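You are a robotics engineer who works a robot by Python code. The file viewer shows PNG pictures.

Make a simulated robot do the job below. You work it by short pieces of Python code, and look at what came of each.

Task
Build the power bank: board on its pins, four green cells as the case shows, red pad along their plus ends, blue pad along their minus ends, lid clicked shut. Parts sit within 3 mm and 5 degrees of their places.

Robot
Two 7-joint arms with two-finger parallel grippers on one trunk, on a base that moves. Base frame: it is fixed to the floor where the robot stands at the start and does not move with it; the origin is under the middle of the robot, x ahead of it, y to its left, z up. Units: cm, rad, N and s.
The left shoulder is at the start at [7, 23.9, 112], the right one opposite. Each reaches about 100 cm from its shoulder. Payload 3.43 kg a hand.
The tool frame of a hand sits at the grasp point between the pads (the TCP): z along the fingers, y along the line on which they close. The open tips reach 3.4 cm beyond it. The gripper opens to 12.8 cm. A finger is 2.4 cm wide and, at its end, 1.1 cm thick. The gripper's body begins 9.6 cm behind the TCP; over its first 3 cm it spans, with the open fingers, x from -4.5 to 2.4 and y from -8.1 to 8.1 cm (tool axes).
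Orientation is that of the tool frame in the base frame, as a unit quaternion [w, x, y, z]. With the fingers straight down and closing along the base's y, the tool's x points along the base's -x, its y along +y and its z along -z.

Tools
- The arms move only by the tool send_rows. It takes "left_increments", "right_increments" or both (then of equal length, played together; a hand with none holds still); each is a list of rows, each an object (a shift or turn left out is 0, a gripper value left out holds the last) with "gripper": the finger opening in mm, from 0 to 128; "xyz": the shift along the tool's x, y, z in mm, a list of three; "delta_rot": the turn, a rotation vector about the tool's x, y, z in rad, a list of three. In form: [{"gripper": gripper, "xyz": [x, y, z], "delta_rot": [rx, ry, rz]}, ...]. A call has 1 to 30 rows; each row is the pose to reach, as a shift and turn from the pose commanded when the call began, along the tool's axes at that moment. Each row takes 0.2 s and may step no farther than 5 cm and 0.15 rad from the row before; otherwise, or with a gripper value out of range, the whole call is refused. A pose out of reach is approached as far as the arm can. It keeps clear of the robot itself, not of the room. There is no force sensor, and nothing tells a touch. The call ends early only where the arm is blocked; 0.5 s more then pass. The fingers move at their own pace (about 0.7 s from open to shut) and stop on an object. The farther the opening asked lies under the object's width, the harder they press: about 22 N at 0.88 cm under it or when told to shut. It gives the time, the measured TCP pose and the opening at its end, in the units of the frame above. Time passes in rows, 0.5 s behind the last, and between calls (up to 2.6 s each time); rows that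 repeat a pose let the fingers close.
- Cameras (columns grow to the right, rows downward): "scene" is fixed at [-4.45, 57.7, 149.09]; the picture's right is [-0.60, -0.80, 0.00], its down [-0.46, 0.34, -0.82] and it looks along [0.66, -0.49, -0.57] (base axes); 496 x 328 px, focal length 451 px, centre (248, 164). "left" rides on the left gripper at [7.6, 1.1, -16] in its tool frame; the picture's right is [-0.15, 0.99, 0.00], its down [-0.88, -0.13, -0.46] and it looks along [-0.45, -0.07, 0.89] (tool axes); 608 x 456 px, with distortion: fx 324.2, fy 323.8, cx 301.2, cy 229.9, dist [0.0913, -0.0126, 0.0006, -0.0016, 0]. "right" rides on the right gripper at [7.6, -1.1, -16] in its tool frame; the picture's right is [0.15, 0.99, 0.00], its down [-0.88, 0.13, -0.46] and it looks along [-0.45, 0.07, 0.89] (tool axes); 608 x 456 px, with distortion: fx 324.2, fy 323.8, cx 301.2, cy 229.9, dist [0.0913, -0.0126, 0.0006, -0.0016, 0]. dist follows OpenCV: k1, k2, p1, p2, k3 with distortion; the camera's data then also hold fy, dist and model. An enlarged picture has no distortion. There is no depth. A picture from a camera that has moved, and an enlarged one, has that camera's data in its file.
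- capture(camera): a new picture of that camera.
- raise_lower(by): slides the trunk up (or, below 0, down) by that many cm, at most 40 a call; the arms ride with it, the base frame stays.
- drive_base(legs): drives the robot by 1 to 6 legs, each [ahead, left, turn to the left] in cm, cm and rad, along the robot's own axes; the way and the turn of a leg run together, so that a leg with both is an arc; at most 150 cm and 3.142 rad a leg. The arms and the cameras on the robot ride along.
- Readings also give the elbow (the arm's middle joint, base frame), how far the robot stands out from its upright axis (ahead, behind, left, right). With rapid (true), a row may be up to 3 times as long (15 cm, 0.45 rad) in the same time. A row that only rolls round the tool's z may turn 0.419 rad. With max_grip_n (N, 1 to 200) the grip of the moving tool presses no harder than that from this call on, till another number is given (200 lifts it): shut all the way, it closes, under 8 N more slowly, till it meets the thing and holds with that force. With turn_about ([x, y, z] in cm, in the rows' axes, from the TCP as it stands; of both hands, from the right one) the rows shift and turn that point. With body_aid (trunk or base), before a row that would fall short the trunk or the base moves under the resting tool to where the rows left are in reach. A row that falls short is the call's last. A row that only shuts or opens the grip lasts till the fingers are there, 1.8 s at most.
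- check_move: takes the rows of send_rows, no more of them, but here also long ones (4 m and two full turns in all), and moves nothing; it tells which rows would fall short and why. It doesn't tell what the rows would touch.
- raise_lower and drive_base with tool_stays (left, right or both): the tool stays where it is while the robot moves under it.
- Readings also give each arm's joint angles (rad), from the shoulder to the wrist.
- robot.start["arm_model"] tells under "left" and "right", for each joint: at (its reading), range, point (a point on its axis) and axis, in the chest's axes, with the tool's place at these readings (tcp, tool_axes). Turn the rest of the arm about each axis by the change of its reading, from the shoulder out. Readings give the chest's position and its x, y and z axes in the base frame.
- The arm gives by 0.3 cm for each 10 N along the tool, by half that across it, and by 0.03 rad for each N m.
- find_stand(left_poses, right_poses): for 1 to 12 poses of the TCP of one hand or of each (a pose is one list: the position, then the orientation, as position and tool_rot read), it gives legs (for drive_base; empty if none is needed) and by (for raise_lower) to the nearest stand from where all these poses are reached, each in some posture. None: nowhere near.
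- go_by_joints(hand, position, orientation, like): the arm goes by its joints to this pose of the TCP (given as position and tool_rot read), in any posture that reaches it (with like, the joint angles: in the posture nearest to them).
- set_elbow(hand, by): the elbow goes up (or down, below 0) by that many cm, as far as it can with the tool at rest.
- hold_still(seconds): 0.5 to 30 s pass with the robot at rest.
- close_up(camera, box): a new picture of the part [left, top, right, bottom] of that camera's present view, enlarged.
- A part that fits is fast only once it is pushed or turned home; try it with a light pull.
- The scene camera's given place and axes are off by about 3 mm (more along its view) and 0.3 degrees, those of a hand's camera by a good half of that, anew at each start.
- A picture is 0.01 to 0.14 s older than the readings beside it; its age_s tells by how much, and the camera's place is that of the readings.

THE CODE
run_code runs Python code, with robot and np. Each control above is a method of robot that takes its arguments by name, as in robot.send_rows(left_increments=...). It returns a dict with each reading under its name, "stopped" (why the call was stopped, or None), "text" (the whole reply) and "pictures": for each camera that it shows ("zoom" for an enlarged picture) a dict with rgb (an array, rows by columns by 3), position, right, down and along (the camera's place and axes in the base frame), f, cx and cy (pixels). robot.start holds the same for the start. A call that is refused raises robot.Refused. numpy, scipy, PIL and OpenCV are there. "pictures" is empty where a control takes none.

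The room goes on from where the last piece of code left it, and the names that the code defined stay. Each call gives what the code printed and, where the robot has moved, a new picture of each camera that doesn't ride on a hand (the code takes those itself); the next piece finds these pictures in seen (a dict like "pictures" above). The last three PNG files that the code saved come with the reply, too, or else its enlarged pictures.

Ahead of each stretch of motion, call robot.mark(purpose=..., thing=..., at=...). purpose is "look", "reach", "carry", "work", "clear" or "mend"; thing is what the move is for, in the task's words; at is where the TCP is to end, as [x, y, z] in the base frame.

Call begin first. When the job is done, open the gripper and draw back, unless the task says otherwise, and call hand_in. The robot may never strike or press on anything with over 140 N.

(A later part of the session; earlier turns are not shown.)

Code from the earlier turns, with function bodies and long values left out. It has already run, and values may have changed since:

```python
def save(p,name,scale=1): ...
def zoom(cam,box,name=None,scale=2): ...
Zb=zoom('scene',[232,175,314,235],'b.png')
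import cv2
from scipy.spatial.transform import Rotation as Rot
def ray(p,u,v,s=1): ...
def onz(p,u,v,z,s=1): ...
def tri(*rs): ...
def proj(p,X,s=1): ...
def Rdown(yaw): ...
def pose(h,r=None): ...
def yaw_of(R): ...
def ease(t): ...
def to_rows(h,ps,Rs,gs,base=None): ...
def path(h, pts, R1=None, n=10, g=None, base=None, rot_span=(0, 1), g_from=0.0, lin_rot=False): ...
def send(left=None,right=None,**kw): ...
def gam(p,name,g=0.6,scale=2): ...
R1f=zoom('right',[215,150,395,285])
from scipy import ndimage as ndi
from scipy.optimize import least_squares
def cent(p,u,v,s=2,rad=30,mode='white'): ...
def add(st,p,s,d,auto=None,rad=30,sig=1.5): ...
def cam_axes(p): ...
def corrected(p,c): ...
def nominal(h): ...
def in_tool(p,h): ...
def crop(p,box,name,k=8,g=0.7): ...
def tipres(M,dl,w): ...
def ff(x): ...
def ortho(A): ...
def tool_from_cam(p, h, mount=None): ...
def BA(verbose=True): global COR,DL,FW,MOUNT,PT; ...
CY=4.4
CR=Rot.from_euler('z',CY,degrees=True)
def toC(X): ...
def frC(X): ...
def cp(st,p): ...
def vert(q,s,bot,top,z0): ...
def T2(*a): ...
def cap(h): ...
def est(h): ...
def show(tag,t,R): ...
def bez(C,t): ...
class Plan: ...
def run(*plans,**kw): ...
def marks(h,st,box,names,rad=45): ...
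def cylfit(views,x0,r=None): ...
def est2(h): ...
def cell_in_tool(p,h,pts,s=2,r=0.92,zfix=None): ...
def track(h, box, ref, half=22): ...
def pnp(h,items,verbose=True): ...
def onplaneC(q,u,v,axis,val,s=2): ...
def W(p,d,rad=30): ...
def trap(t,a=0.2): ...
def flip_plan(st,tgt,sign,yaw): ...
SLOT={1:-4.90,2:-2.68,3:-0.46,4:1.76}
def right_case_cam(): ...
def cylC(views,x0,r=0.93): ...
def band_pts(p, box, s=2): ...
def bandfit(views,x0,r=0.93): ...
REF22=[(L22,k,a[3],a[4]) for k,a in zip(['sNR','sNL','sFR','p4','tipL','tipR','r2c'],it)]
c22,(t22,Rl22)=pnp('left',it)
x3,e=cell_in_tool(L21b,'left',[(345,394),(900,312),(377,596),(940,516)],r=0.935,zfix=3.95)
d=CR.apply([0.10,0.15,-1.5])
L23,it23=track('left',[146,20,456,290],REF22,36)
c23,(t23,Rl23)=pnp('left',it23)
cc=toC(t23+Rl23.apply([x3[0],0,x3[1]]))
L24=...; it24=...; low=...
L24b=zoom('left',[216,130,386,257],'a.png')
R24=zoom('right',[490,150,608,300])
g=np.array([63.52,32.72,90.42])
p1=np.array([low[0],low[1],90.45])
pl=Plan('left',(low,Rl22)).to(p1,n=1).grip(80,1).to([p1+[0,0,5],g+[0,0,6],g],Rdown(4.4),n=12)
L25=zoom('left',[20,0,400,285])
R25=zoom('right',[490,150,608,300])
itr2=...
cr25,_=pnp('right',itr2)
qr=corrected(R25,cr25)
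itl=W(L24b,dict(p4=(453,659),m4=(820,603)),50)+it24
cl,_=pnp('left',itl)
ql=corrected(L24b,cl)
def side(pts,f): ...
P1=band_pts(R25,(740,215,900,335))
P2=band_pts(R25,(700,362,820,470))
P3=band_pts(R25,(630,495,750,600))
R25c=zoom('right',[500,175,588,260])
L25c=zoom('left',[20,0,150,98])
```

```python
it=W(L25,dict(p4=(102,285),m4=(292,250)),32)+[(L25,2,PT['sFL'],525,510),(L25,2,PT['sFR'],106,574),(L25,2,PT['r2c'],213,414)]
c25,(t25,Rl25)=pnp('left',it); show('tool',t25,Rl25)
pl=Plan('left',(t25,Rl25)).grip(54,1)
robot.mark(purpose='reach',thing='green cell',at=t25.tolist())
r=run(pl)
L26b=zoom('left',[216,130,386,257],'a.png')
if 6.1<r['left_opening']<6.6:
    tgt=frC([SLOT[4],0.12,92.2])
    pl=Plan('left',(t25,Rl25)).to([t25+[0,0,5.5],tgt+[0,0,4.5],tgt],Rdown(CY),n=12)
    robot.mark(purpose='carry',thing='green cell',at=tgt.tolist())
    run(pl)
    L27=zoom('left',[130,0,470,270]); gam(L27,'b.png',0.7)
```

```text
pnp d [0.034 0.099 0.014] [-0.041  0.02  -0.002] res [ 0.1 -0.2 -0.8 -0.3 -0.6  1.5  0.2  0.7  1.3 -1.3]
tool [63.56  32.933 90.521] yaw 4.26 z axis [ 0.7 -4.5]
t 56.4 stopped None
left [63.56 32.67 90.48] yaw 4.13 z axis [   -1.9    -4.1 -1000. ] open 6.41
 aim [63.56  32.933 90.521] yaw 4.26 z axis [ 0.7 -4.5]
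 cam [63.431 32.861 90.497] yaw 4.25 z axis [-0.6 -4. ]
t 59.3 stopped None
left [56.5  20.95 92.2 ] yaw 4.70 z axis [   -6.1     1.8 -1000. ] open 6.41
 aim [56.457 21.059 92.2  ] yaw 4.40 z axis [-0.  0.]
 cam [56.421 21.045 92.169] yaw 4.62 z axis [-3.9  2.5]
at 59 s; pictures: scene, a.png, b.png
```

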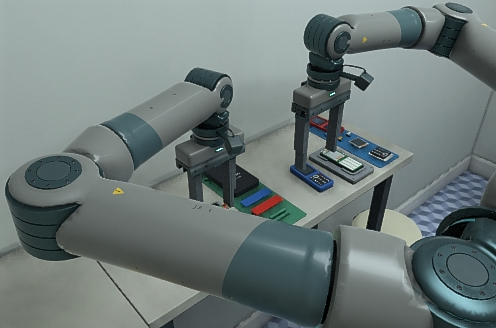

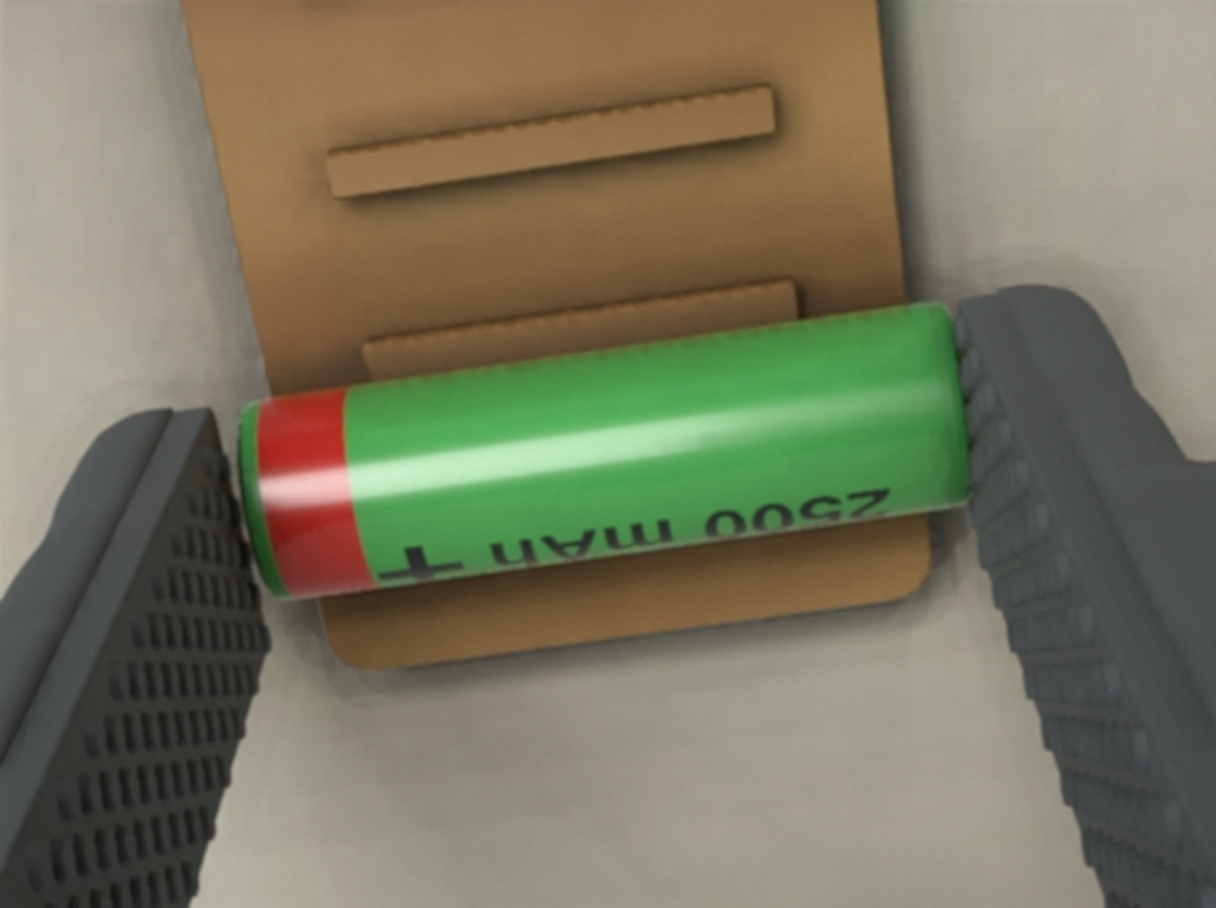

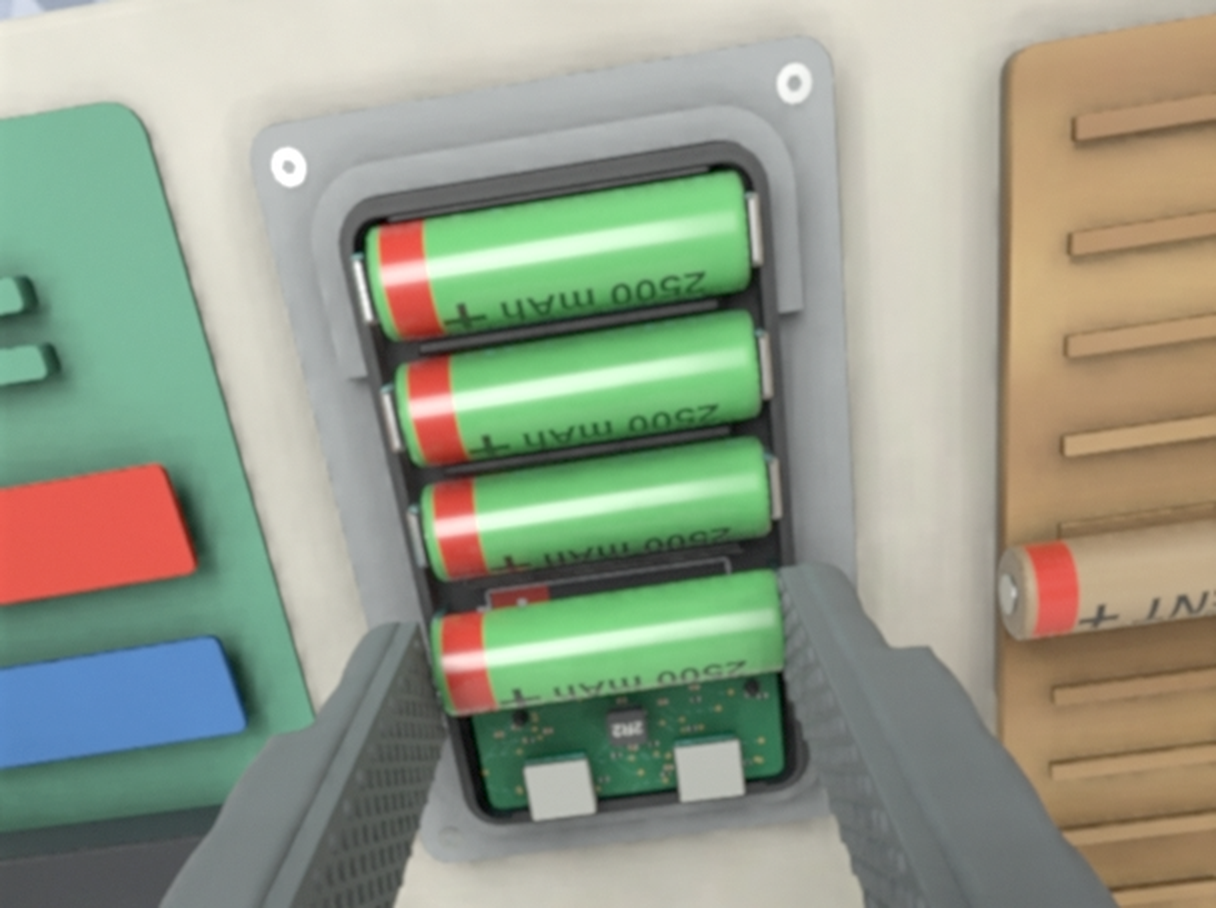

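```python
it=[(L27,2,PT['sNR'],288,166),(L27,2,PT['sNL'],794,83),(L27,2,PT['sFR'],450,836),(L27,2,PT['tipL'],752,688),(L27,2,PT['tipR'],520,718),(L27,2,PT['r2c'],627,729)]
REF27=[(L27,k,a[3],a[4]) for k,a in zip(['sNR','sNL','sFR','tipL','tipR','r2c'],it)]
c27,(t27,Rl27)=pnp('left',it); show('tool',t27,Rl27)
x4,e=cell_in_tool(L26b,'left',[(345,387),(900,305),(375,589),(940,511)],r=0.935,zfix=4.02); print(x4,e)
cc=toC(t27+Rl27.apply([x4[0],0,x4[1]])); print('cell',cc)
```

```text
pnp d [-0.139  0.008  0.046] [-0.086 -0.    -0.027] res [ 2.3  0.3 -0.3 -0.9  0.3  2.1 -0.5 -0.  -1.3  0.9  0.  -2.3]
tool [56.464 20.902 92.143] yaw 4.64 z axis [-2.4  2.1]
[-0.001  4.009  0.003] [ 0.2  1.1  0.2  1.1 -0.4]
cell [ 1.747 -0.028 88.133]
at 59 s; pictures: none, as the robot has not moved
```

```python
d=CR.apply([0.0,0.03,-1.8])
pl=Plan('left',(t27,Rl27)).to([t27+d*[1,1,0.2],t27+d],n=6)
robot.mark(purpose='carry',thing='green cell',at=(t27+d).tolist())
run(pl)
L28,it28=track('left',[130,0,470,270],REF27,36); gam(L28,'a.png',0.7)
c28,(t28,Rl28)=pnp('left',it28); show('tool',t28,Rl28); cc=toC(t28+Rl28.apply([x4[0],0,x4[1]])); print(len(it28),'cell',cc)
if cc[2]<86.95:
    cmd=t27+d; xm=(SLOT[3]+SLOT[4])/2
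    up=frC([xm,0,92.2]); low=frC([xm,0,89.95])
    pl=Plan('left',(cmd,Rl27)).to(cmd+[0,0,0.25],n=1).grip(72,1).to([cmd+[0,0,2],up],n=4).grip(40,1).to(low,n=5)
    robot.mark(purpose='work',thing='green cells',at=frC([xm,0,90.85]).tolist())
    run(pl)
    L29=zoom('left',[130,0,470,270]); gam(L29,'b.png',0.7)
R29=zoom('right',[490,175,590,280]); gam(R29,'c.png',0.6)
```

```text
t 60.9 stopped None
left [56.42 20.93 90.7 ] yaw 4.70 z axis [   -2.2     3.9 -1000. ] open 6.41
 aim [56.461 20.932 90.343] yaw 4.64 z axis [-2.4  2.1]
 cam [56.328 21.131 90.6  ] yaw 4.72 z axis [-1.1  3.8]
pnp d [-0.139  0.148  0.087] [-0.049 -0.004  0.005] res [ 0.6  0.1 -0.3 -0.4 -0.4  0.5]
tool [56.503 20.979 90.596] yaw 4.71 z axis [-0.2  3.8]
3 cell [ 1.802  0.052 86.587]
t 64.3 stopped None
left [55.25 20.83 91.06] yaw 4.93 z axis [    3.9     2.2 -1000. ] open 4.01
 aim [55.359 20.854 89.95 ] yaw 4.64 z axis [-2.4  2.1]
 cam [55.167 20.891 90.879] yaw 4.83 z axis [5.1 0.5]
at 64 s; pictures: scene, a.png, b.png, c.png
```

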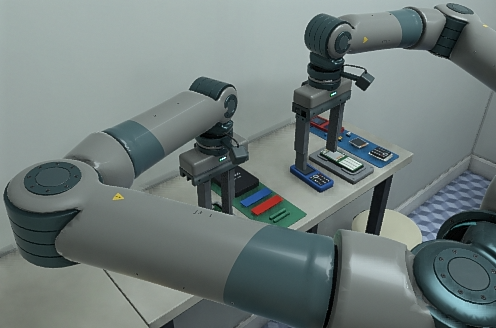

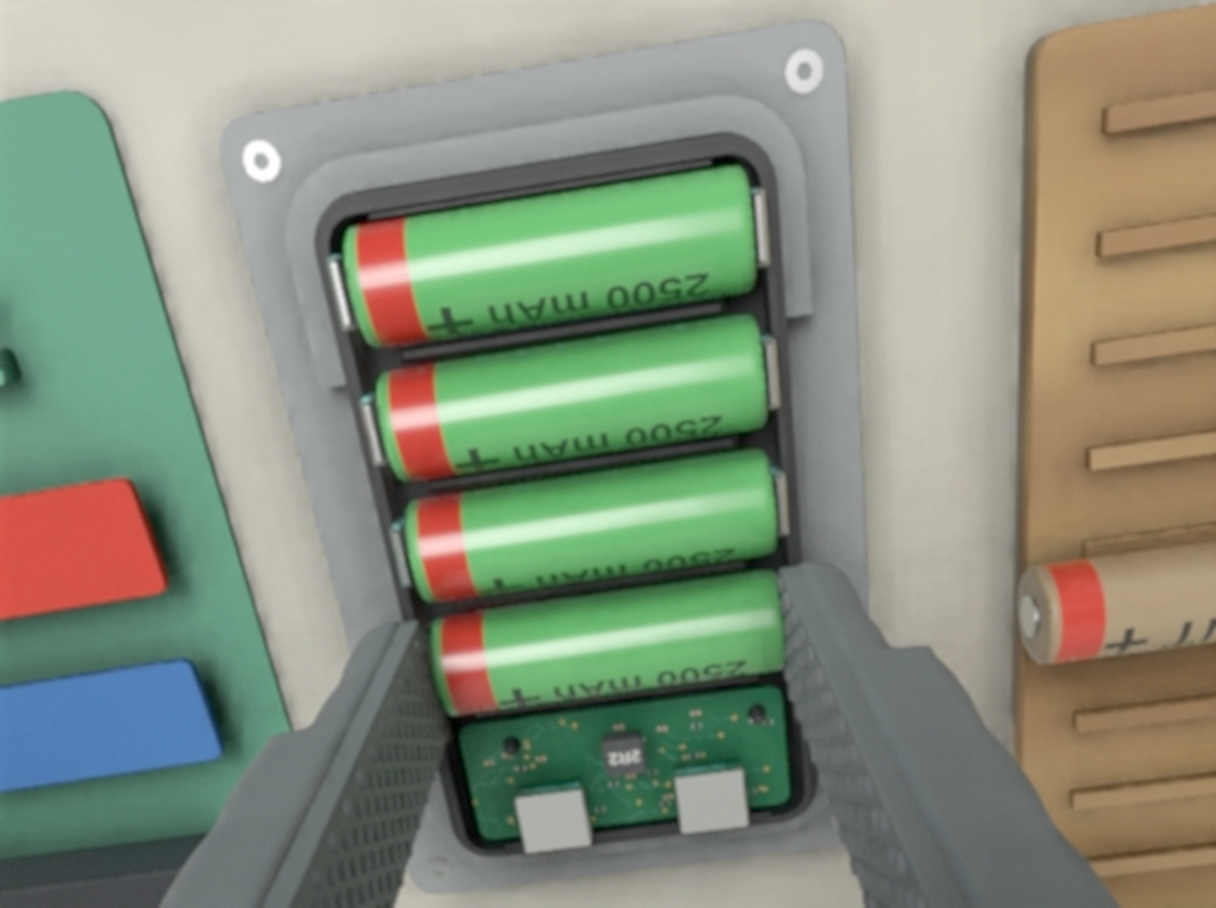

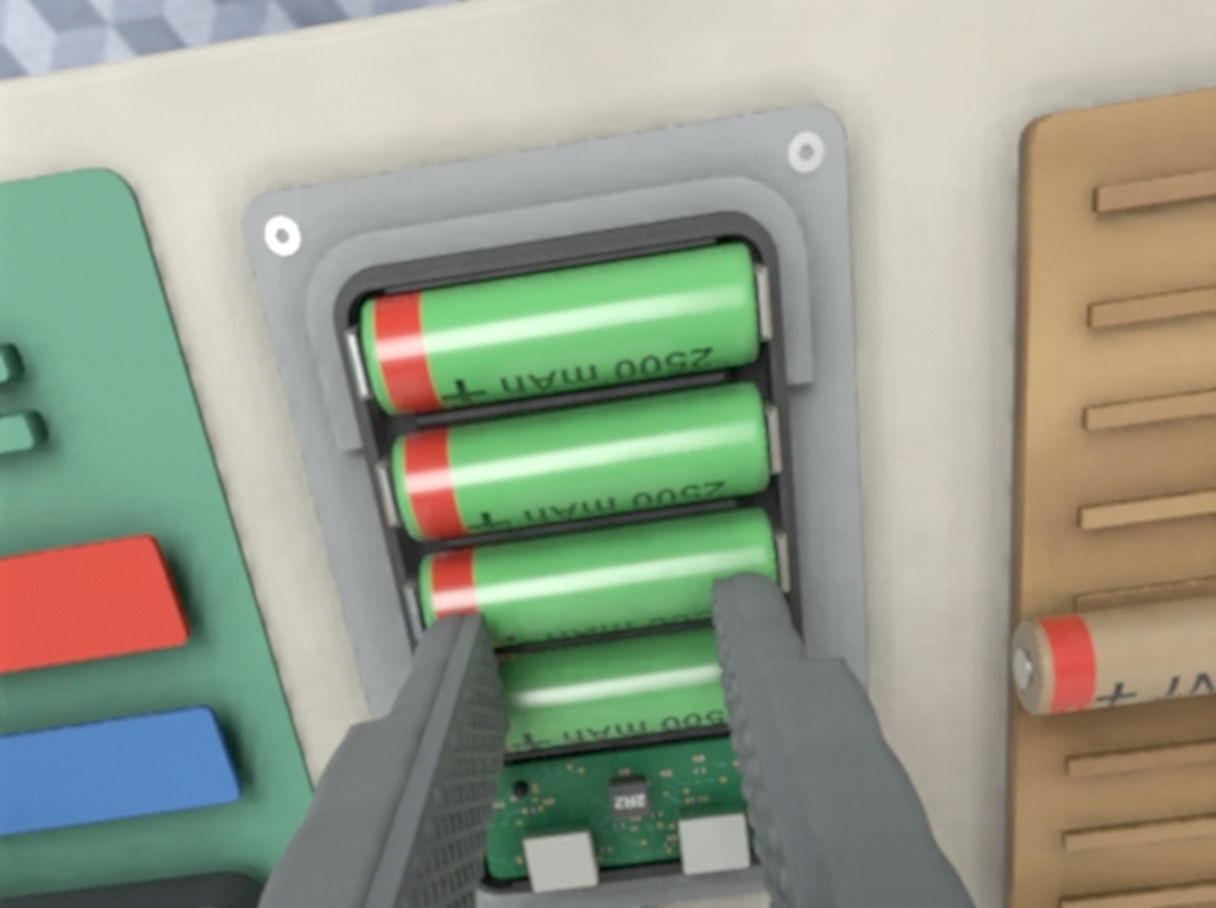

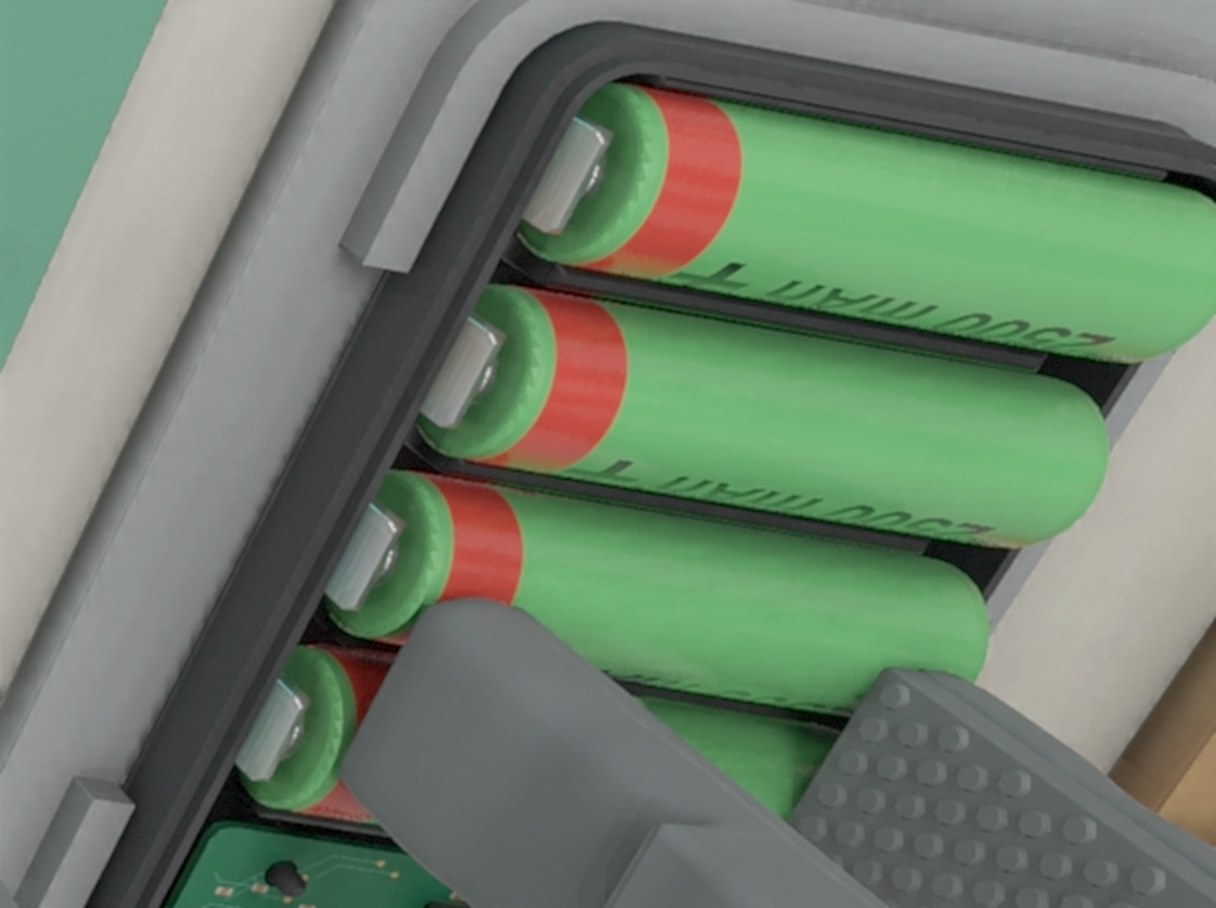

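```python
park=np.array([47,48,102.])
pl=Plan('left',(low,Rl27)).to([low+[0,0,9],[51,36,102],park],Rdown(4),n=14)
tgt=np.array([54.45,8.55,93.3])
pr=Plan('right').to([[53.5,6,98.5],tgt+[0,0,3],tgt],Rdown(6.5),n=14,g=94)
print(pl.steps(),pr.steps())
robot.mark(purpose='reach',thing='red pad',at=tgt.tolist())
run(pl,pr)
R30=zoom('right',[200,60,520,300]); gam(R30,'a.png',0.8)
R30b=zoom('right',[225,135,385,255]); gam(R30b,'b.png',0.9)
S30=zoom('scene',[222,178,305,233]); gam(S30,'c.png',0.8)
```

```text
(14, np.float64(3.9125067231755914), 0.0012423344191786006) (14, np.float64(1.756353546779103), 0.0004636423143100259)
t 67.5 stopped None
left [ 46.93  47.99 102.  ] yaw 3.67 z axis [    4.      0.1 -1000. ] open 4.01
right [54.43  8.62 93.17] yaw 6.31 z axis [   -3.9    -2.2 -1000. ] open 9.4
 aim [ 47.  48. 102.] yaw 4.00 z axis [ 0. -0.]
 cam [ 47.001  48.187 102.05 ] yaw 3.80 z axis [6.6 0.6]
 aim [54.45  8.55 93.3 ] yaw 6.50 z axis [0. 0.]
 cam [54.729  8.595 93.295] yaw 6.15 z axis [ 0.1 -2.7]
at 67 s; pictures: scene, a.png, b.png, c.png
```

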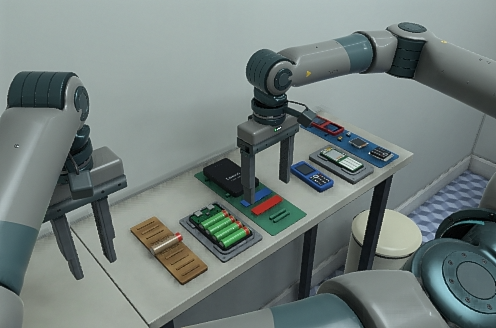

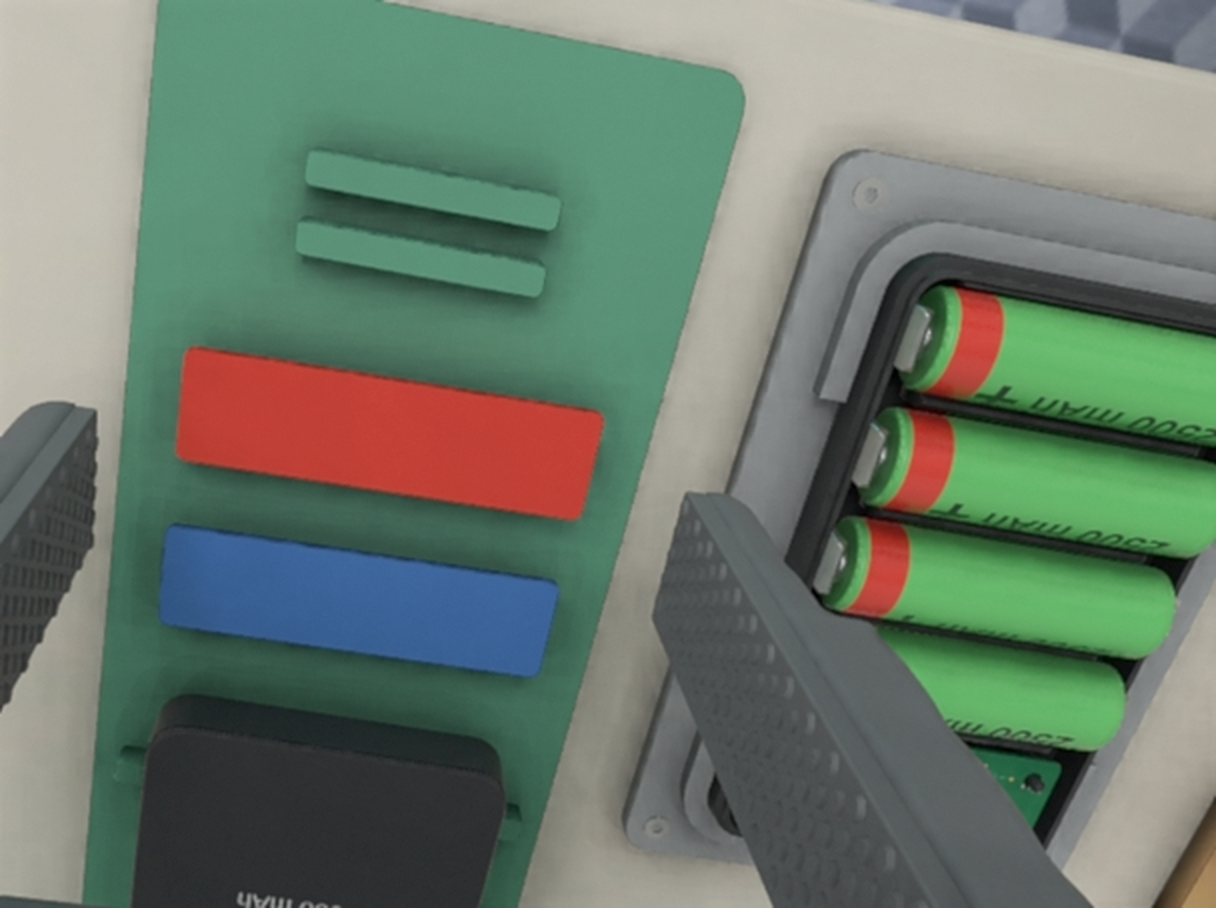

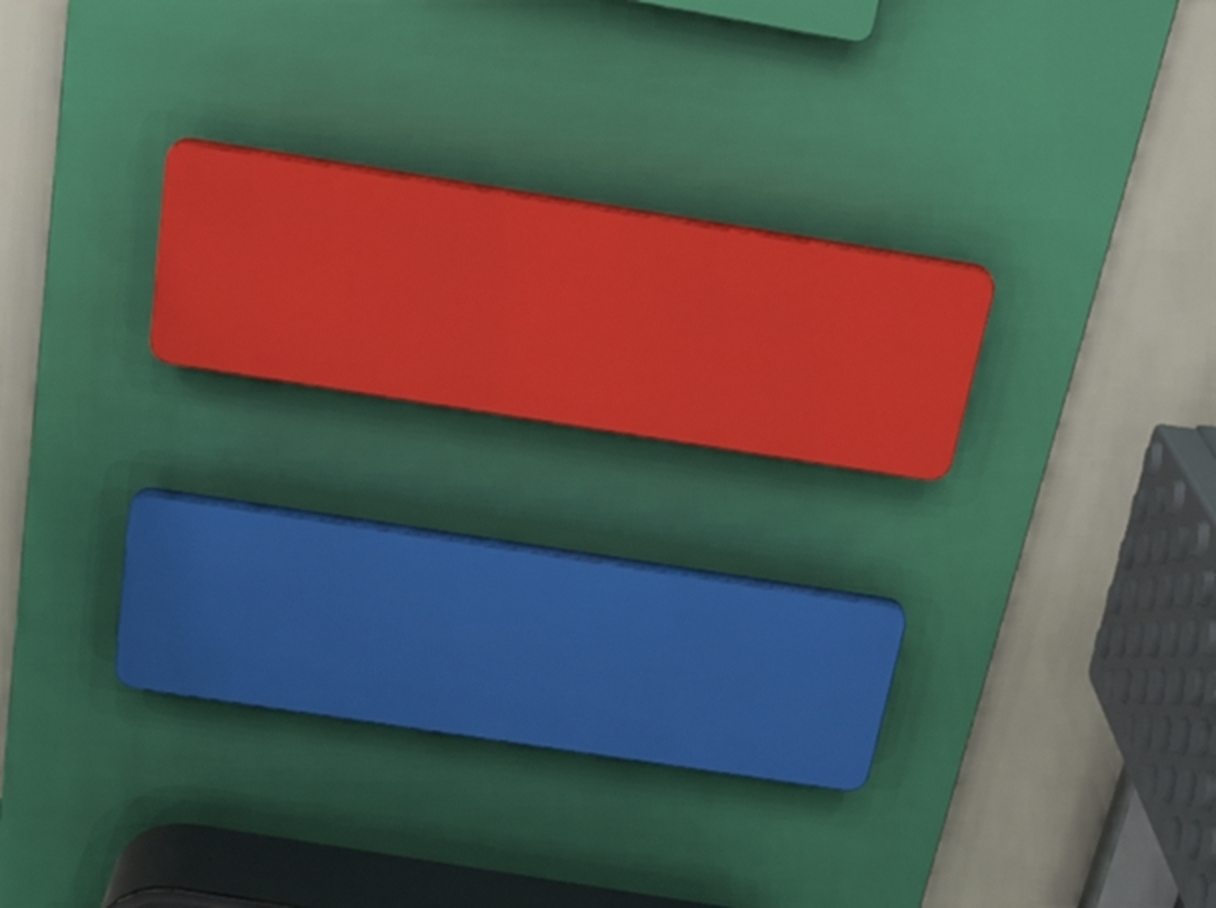

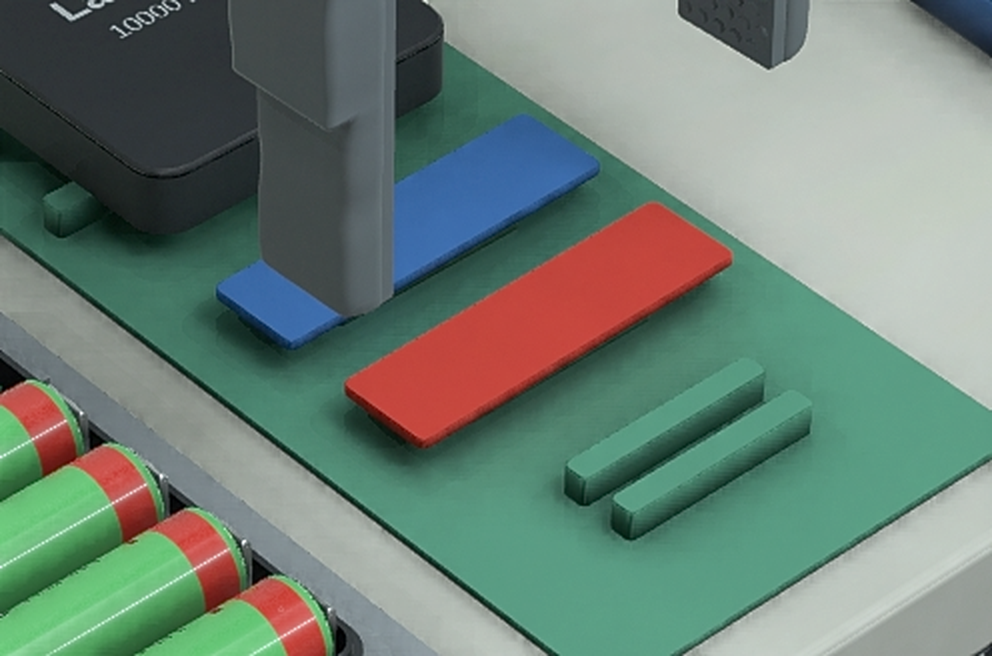

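```python
it=[(R30,2,PT['sNR'],870,194),(R30,2,PT['sFR'],656,827),(R30,2,PT['tipL'],1037,785)]
S30f=zoom('scene',[240,150,323,205])
c30,(t30,Rr30)=pnp('right',it); show('tool',t30,Rr30)
print('tip by scene',toC(tri(ray(cp('S',S30),769,69,2),ray(corrected(R30,c30),96,409,2))[0]),toC(t30+Rr30.apply([FW,-(4.7+DL),3.4])))
def contour(p,col,seed=None,up=4):
    im=cv2.resize(p['rgb'].astype(np.float32),None,fx=up,fy=up,interpolation=cv2.INTER_CUBIC)
    a=(im[...,0]-im[...,1]) if col=='red' else (im[...,2]-im[...,1])
    th=20 if col=='red' else 10
    lab,n=ndi.label(a>th); k=np.argmax(ndi.sum(lab>0,lab,range(1,n+1)))+1 if seed is None else lab[int(seed[1]*up/2),int(seed[0]*up/2)]
    c=max(cv2.findContours((lab==k).astype(np.uint8),cv2.RETR_EXTERNAL,cv2.CHAIN_APPROX_NONE)[0],key=len)[:,0]
    return (c[::25]+0.5)*2/up
def rbox(cx,cy,yaw,L,Wd,zt,th,rc=0.2):
    pts=[]
    for sx,sy,a0 in ((1,1,0),(-1,1,90),(-1,-1,180),(1,-1,270)):
        for a in np.radians(a0+np.linspace(0,90,6)): pts.append([sx*(Wd/2-rc)+rc*np.cos(a),sy*(L/2-rc)+rc*np.sin(a),0])
    P_=Rot.from_euler('z',yaw,degrees=True).apply(pts)+[cx,cy,zt]
    return np.r_[P_,P_-[0,0,th]]
from scipy.spatial import ConvexHull
def hull_dist(uv,pts):
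    E=ConvexHull(uv).equations; return (pts@E[:,:2].T+E[:,2]).max(1)
def padfit(views,x0,fix={}):
    free=[i for i in range(7) if i not in fix]
    def full(y):
        x=np.zeros(7); x[free]=y
        for i in fix: x[i]=fix[i]
        return x
    def f(y): return np.concatenate([hull_dist(proj(q,rbox(*full(y)),2),pts) for q,pts in views])
    s=least_squares(f,np.array(x0,float)[free],loss='cauchy',f_scale=1.5); return full(s.x),np.median(np.abs(s.fun))
qr=corrected(R30b,c30); qs=cp('S',Zb); q1=cp('R1',R1f)
RED,e=padfit([(qr,contour(R30b,'red')),(qs,contour(Zb,'red',(430,330))),(cp('S',S30),contour(S30,'red',(540,330)))],[54.45,8.55,6.5,8,2.1,85.85,0.2]); print(RED,e)
BLUE,e=padfit([(qr,contour(R30b,'blue')),(qs,contour(Zb,'blue',(310,245))),(q1,contour(R1f,'blue',(500,610)))],[58.1,8.85,6.5,8,2.1,85.85,0.2]); print(BLUE,e)
qs=cp('S',S30)
print('bar',tri(ray(qs,580,474,2),ray(corrected(R30,c30),544,280,2)))
B=onz(qs,633,539,85.2,2); print('bar height',tri(ray(qs,631,511,2),(B,np.array([0,0,1.])))[0]-B)
```

```text
pnp d [-0.036 -0.184  0.085] [ 0.039 -0.007 -0.028] res [-0.1  0.2 -0.3 -0.1  0.3 -0.2]
tool [54.607  8.523 93.131] yaw 6.17 z axis [-0.5 -3.2]
tip by scene [ -2.021 -17.102  89.671] [ -2.054 -17.098  89.748]
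[54.457  8.495  5.371  8.062  2.233 85.869  0.171] 0.21371329099156355
[58.088  8.772  5.369  8.073  2.217 85.847  0.197] 0.4239928698867743
bar (array([50.886, 10.505, 85.651]), array([0.03, 0.03]))
bar height [0.02  0.022 0.654]
at 67 s; pictures: 199_zoom.png
```

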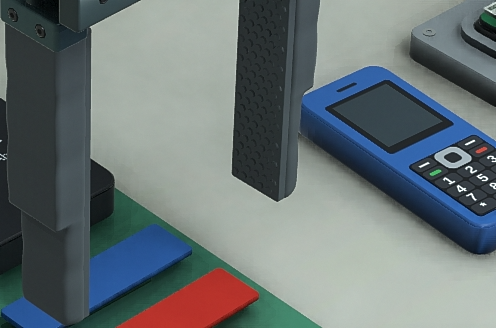

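```python
g=np.array([RED[0],RED[1],88.88])
pl=Plan('right',(t30-[0,0,0.02],Rr30)).to([g+[0,0,1.5],g],Rdown(RED[2]-0.15),n=6)
robot.mark(purpose='reach',thing='red pad',at=g.tolist())
run(pl)
R31b=zoom('right',[200,115,400,265]); gam(R31b,'a.png',0.9)
S31=zoom('scene',[222,178,305,233]); gam(S31,'b.png',0.8)
def pad_pnp(p,col,X,seed=None):
    c0=MOUNT['R']; pts=contour(p,col,seed)
    def f(c): return np.r_[hull_dist(proj(corrected(p,c),rbox(*X),2),pts)/3,(c-c0)/np.array([.12]*3+[.0015]*3)]
    s=least_squares(f,c0,loss='cauchy',f_scale=1); return s.x,tool_from_cam(corrected(p,s.x),'right',c0)
c31,(t31,Rr31)=pad_pnp(R31b,'red',RED); show('tool',t31,Rr31)
```

```text
t 69.0 stopped None
right [54.32  8.53 89.12] yaw 5.84 z axis [   -2.     -0.1 -1000. ] open 9.4
 aim [54.457  8.495 88.88 ] yaw 5.22 z axis [0. 0.]
 cam [54.405  8.611 89.046] yaw 5.78 z axis [1.5 2.6]
tool [54.419  8.463 89.001] yaw 5.75 z axis [1.4 2.5]
at 69 s; pictures: scene, a.png, b.png
```

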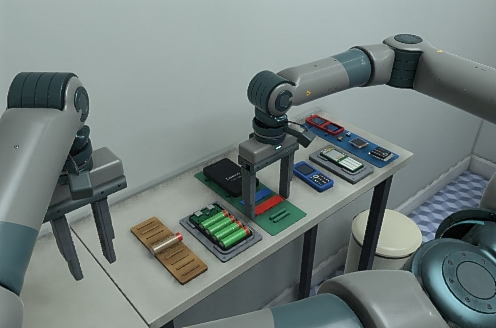

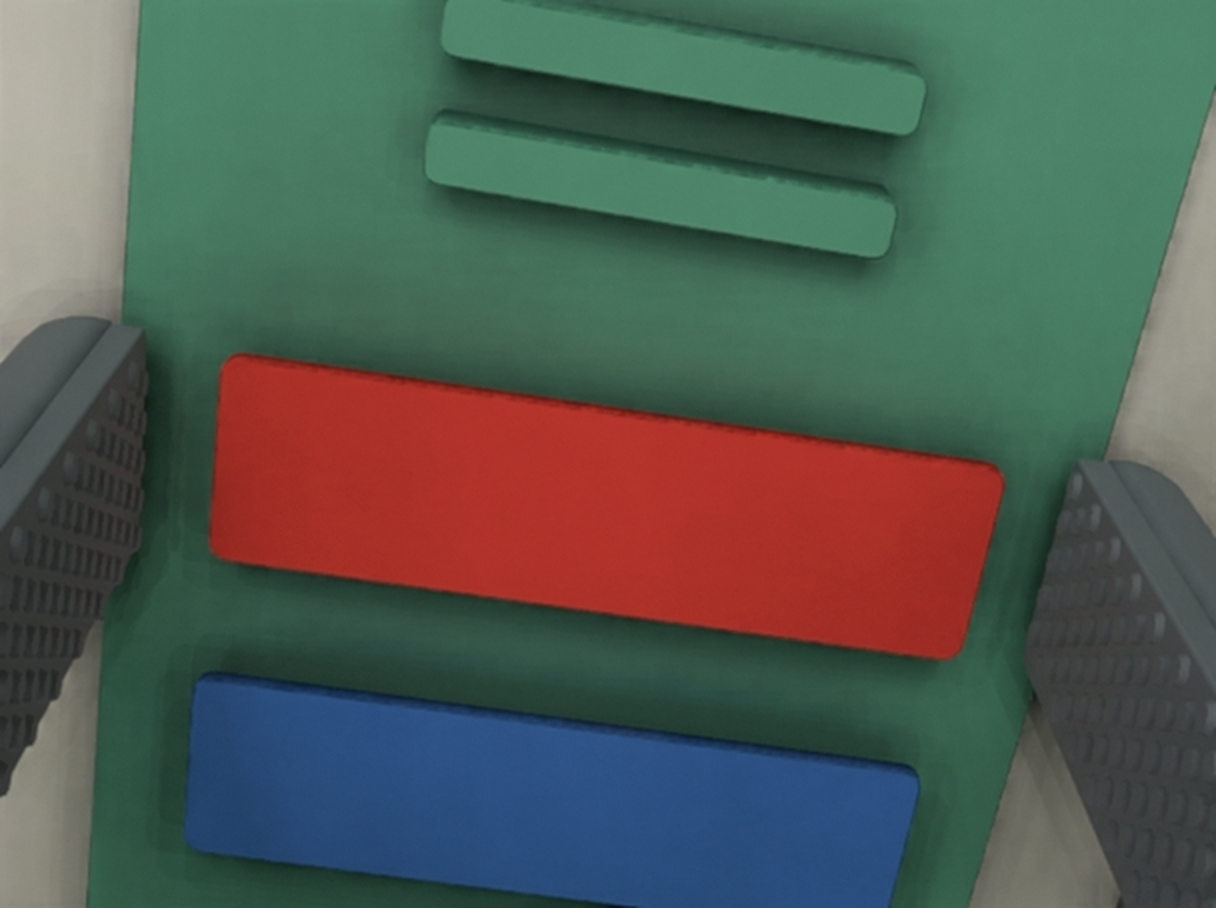

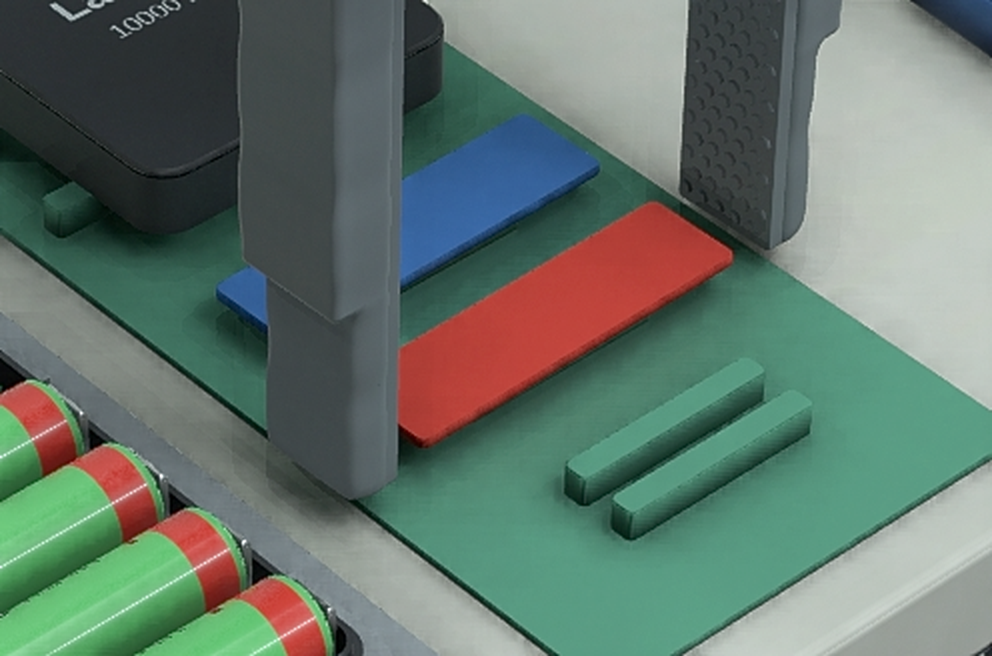

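```python
tip=tri(ray(cp('S',S31),770,249,2),ray(corrected(R31b,c31),145,329,2))[0]; print(tip)
dz=float(np.clip(85.53-tip[2],-0.15,0))
pl=Plan('right',(t31,Rr31)).to(t31+[0,0,dz],n=1).grip(75,1)
robot.mark(purpose='reach',thing='red pad',at=(t31+[0,0,dz]).tolist())
r=run(pl)
R32b=zoom('right',[200,115,400,265]); gam(R32b,'a.png',0.9)
t32=t31+[0,0,dz]
PADX=-1.565; PADY=2.08
def turn_plan(h,st,C,R1,n,lead=2,tail=1,g=None,g_row=0):
    p0,R0=st; pl=Plan(h,st); rv=(R1*R0.inv()).as_rotvec()
    for i in range(1,n+1):
        u=trap(np.clip((i-lead)/(n-lead-tail),0,1),0.2)
        pl.L.append((bez([p0]+C,trap(i/n,0.15)),Rot.from_rotvec(rv*u)*R0,g if i>=g_row else None))
    pl.p,pl.R=pl.L[-1][:2]; return pl
if 7.7<r['right_opening']<8.2:
    tgt=frC([PADX,-PADY,91.7])
    pl=turn_plan('right',(t32,Rr31),[t32+[0,0,6],tgt+[0,0,3.5],tgt],Rdown(CY-90),18); print(pl.steps())
    robot.mark(purpose='carry',thing='red pad',at=tgt.tolist())
    run(pl)
    R33=zoom('right',[130,30,500,300]); gam(R33,'b.png',0.8)
    S33=zoom('scene',[176,196,259,251]); gam(S33,'c.png',0.7)
```

```text
[53.735  3.569 85.596]
t 69.6 stopped None
right [54.39  8.66 88.98] yaw 5.84 z axis [   -2.     -0.1 -1000. ] open 7.94
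 aim [54.419  8.463 88.935] yaw 5.75 z axis [1.4 2.5]
 cam [54.313  8.554 88.959] yaw 5.60 z axis [-0.2  0.4]
(18, np.float64(1.0175686242297528), 0.13287017149271482)
t 73.5 stopped None
right [53.2  18.71 91.72] yaw -85.87 z axis [    2.6     5.8 -1000. ] open 7.94
 aim [53.31 18.61 91.7 ] yaw -85.60 z axis [-0. -0.]
 cam [53.273 18.685 91.768] yaw -85.77 z axis [4.1 3.9]
at 73 s; pictures: scene, a.png, b.png, c.png
```

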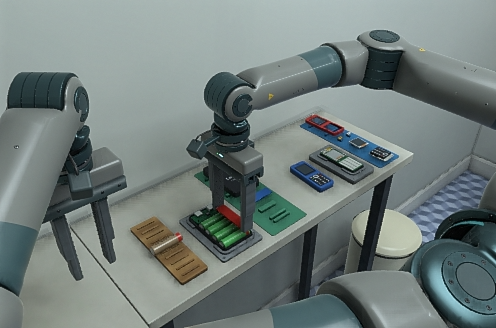

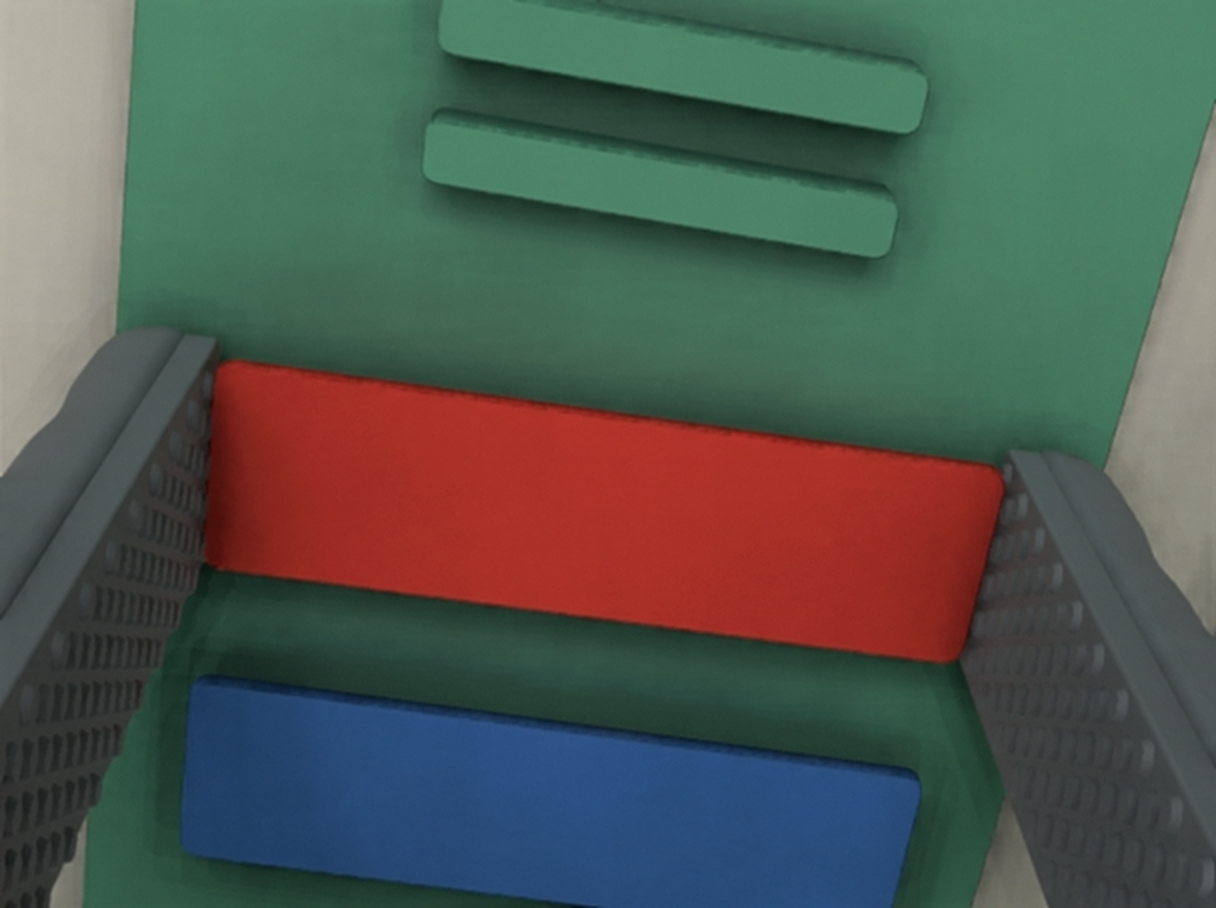

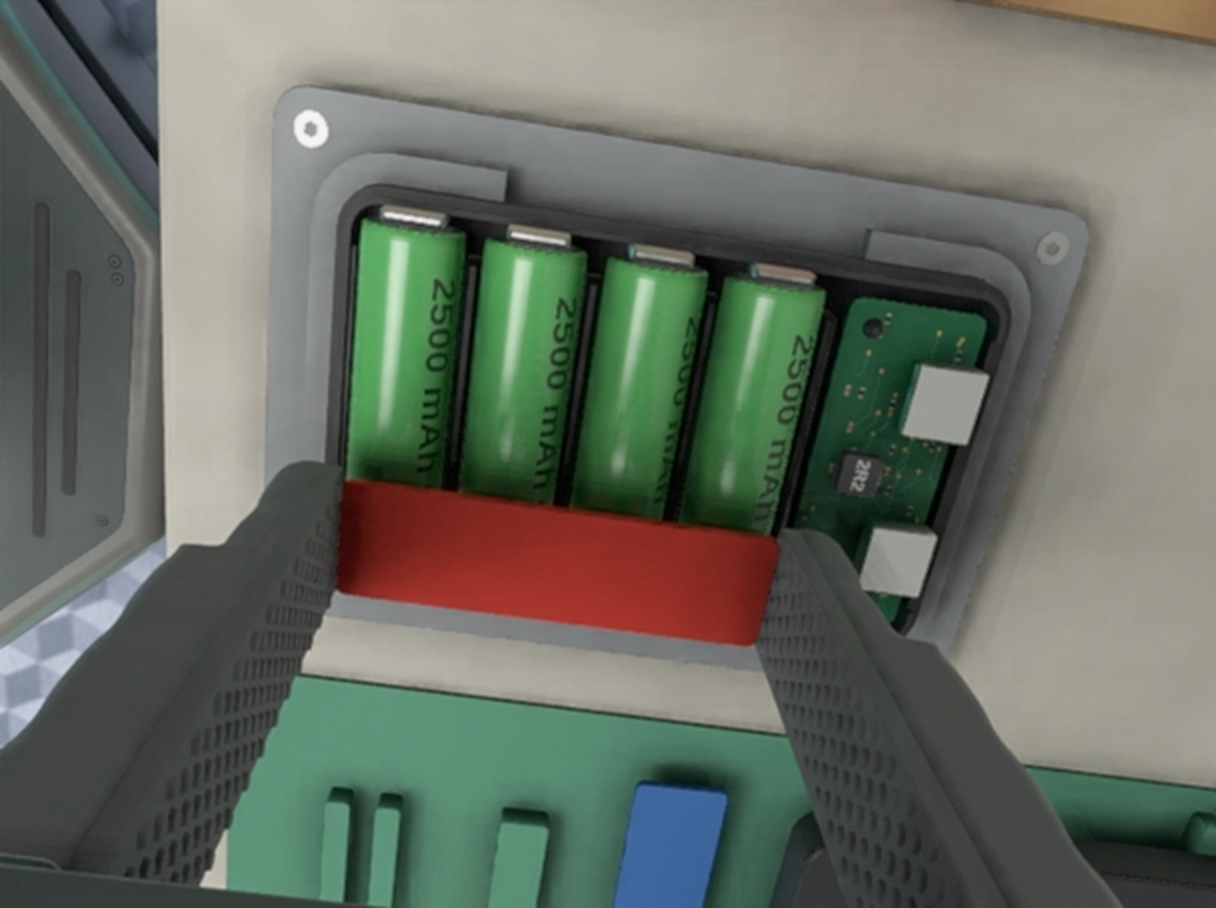

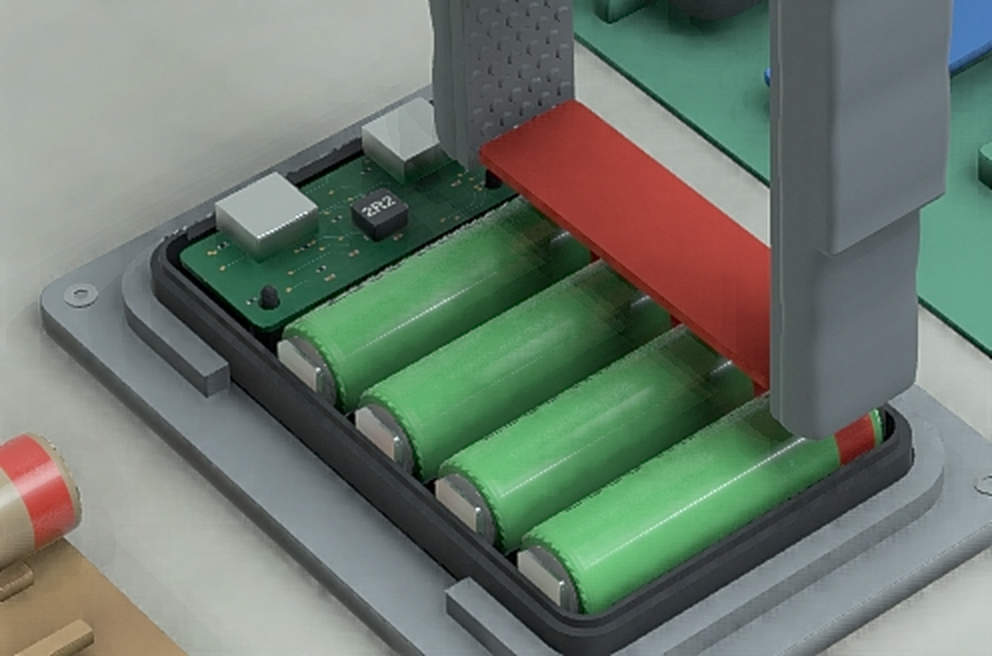

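```python
it=[(R33,2,PT['sNL'],311,129),(R33,2,PT['sFL'],1053,248),(R33,2,PT['tipL'],874,329),(R33,2,PT['r2c'],862,476)]
REF33=[(R33,k,a[3],a[4]) for k,a in zip(['sNL','sFL','tipL','r2c'],it)]
c33,(t33,Rr33)=pnp('right',it); show('tool',t33,Rr33)
def pad_in_tool(p,col,zt):
    q=corrected(in_tool(p,'right'),MOUNT['R']); pts=contour(p,col)
    def f(x):
        B=rbox(x[0],x[1],x[2],8.06,2.225,0,0.18)*[1,1,-1]+[0,0,x[3]]
        return np.r_[hull_dist(proj(q,B,2),pts),(x[3]-zt)/0.005]
    s=least_squares(f,[0,0,0,zt],loss='cauchy',f_scale=1.5); return s.x,np.median(np.abs(s.fun))
xp,e=pad_in_tool(R32b,'red',t32[2]-85.86); print(xp,e)
def pad_world(t,R,xp):
    c=toC(t+R.apply([xp[0],xp[1],xp[3]])); ax=CR.inv().apply(R.apply([-np.sin(np.radians(xp[2])),np.cos(np.radians(xp[2])),0]))
    return c,np.degrees(np.arctan(ax[1]/ax[0])),np.degrees(ax[2])
print(pad_world(t33,Rr33,xp))
print('by scene',toC(tri(ray(cp('S',S33),478,151,2),ray(corrected(R33,c33),781,539,2))[0]))
```

```text
pnp d [-0.021 -0.056  0.103] [ 0.019 -0.005 -0.019] res [-0.2  0.2  0.1  0.1  0.8  0.9 -0.8 -1.9]
tool [53.25  18.689 91.648] yaw -85.75 z axis [3.8 4.2]
[-0.018 -0.009 -0.136  2.943] 0.4325207956297277
(array([-1.616, -2.004, 88.704]), np.float64(-0.018066965406366094), np.float64(0.23371862461875015))
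by scene [ 2.362 -0.88  88.708]
at 73 s; pictures: none, as the robot has not moved
```

```python
d=CR.apply([0.05,-0.09,-1.2])
pl=Plan('right',(t33,Rr33)).to([t33+d*[1,1,0.3],t33+d],n=5)
robot.mark(purpose='carry',thing='red pad',at=(t33+d).tolist())
run(pl)
R34,it34=track('right',[130,30,500,300],REF33,36); gam(R34,'a.png',0.8)
c34,(t34,Rr34)=pnp('right',it34); show('tool',t34,Rr34)
R34b=zoom('right',[200,115,400,265])
print(len(it34),pad_world(t34,Rr34,xp))
S34=zoom('scene',[176,196,259,251]); gam(S34,'c.png',0.7)
L34=cap('left'); save(L34,'b.png',1.5)
```

```text
t 74.7 stopped None
right [53.33 18.58 90.76] yaw -85.70 z axis [   -0.2     5.7 -1000. ] open 7.94
 aim [53.307 18.603 90.448] yaw -85.75 z axis [3.8 4.2]
 cam [53.213 18.76  90.692] yaw -85.74 z axis [-0.6  3.6]
pnp d [0.101 0.093 0.109] [-0.001 -0.019  0.061] res [-0.1 -0.1 -0.   0.2  1.4  1.6 -1.  -1.7]
tool [53.335 18.652 90.637] yaw -85.80 z axis [-0.4  3.6]
4 (array([-1.546, -2.048, 87.694]), np.float64(-0.06430803460892373), np.float64(-0.006805118709916422))
at 75 s; pictures: scene, a.png, c.png, b.png
```

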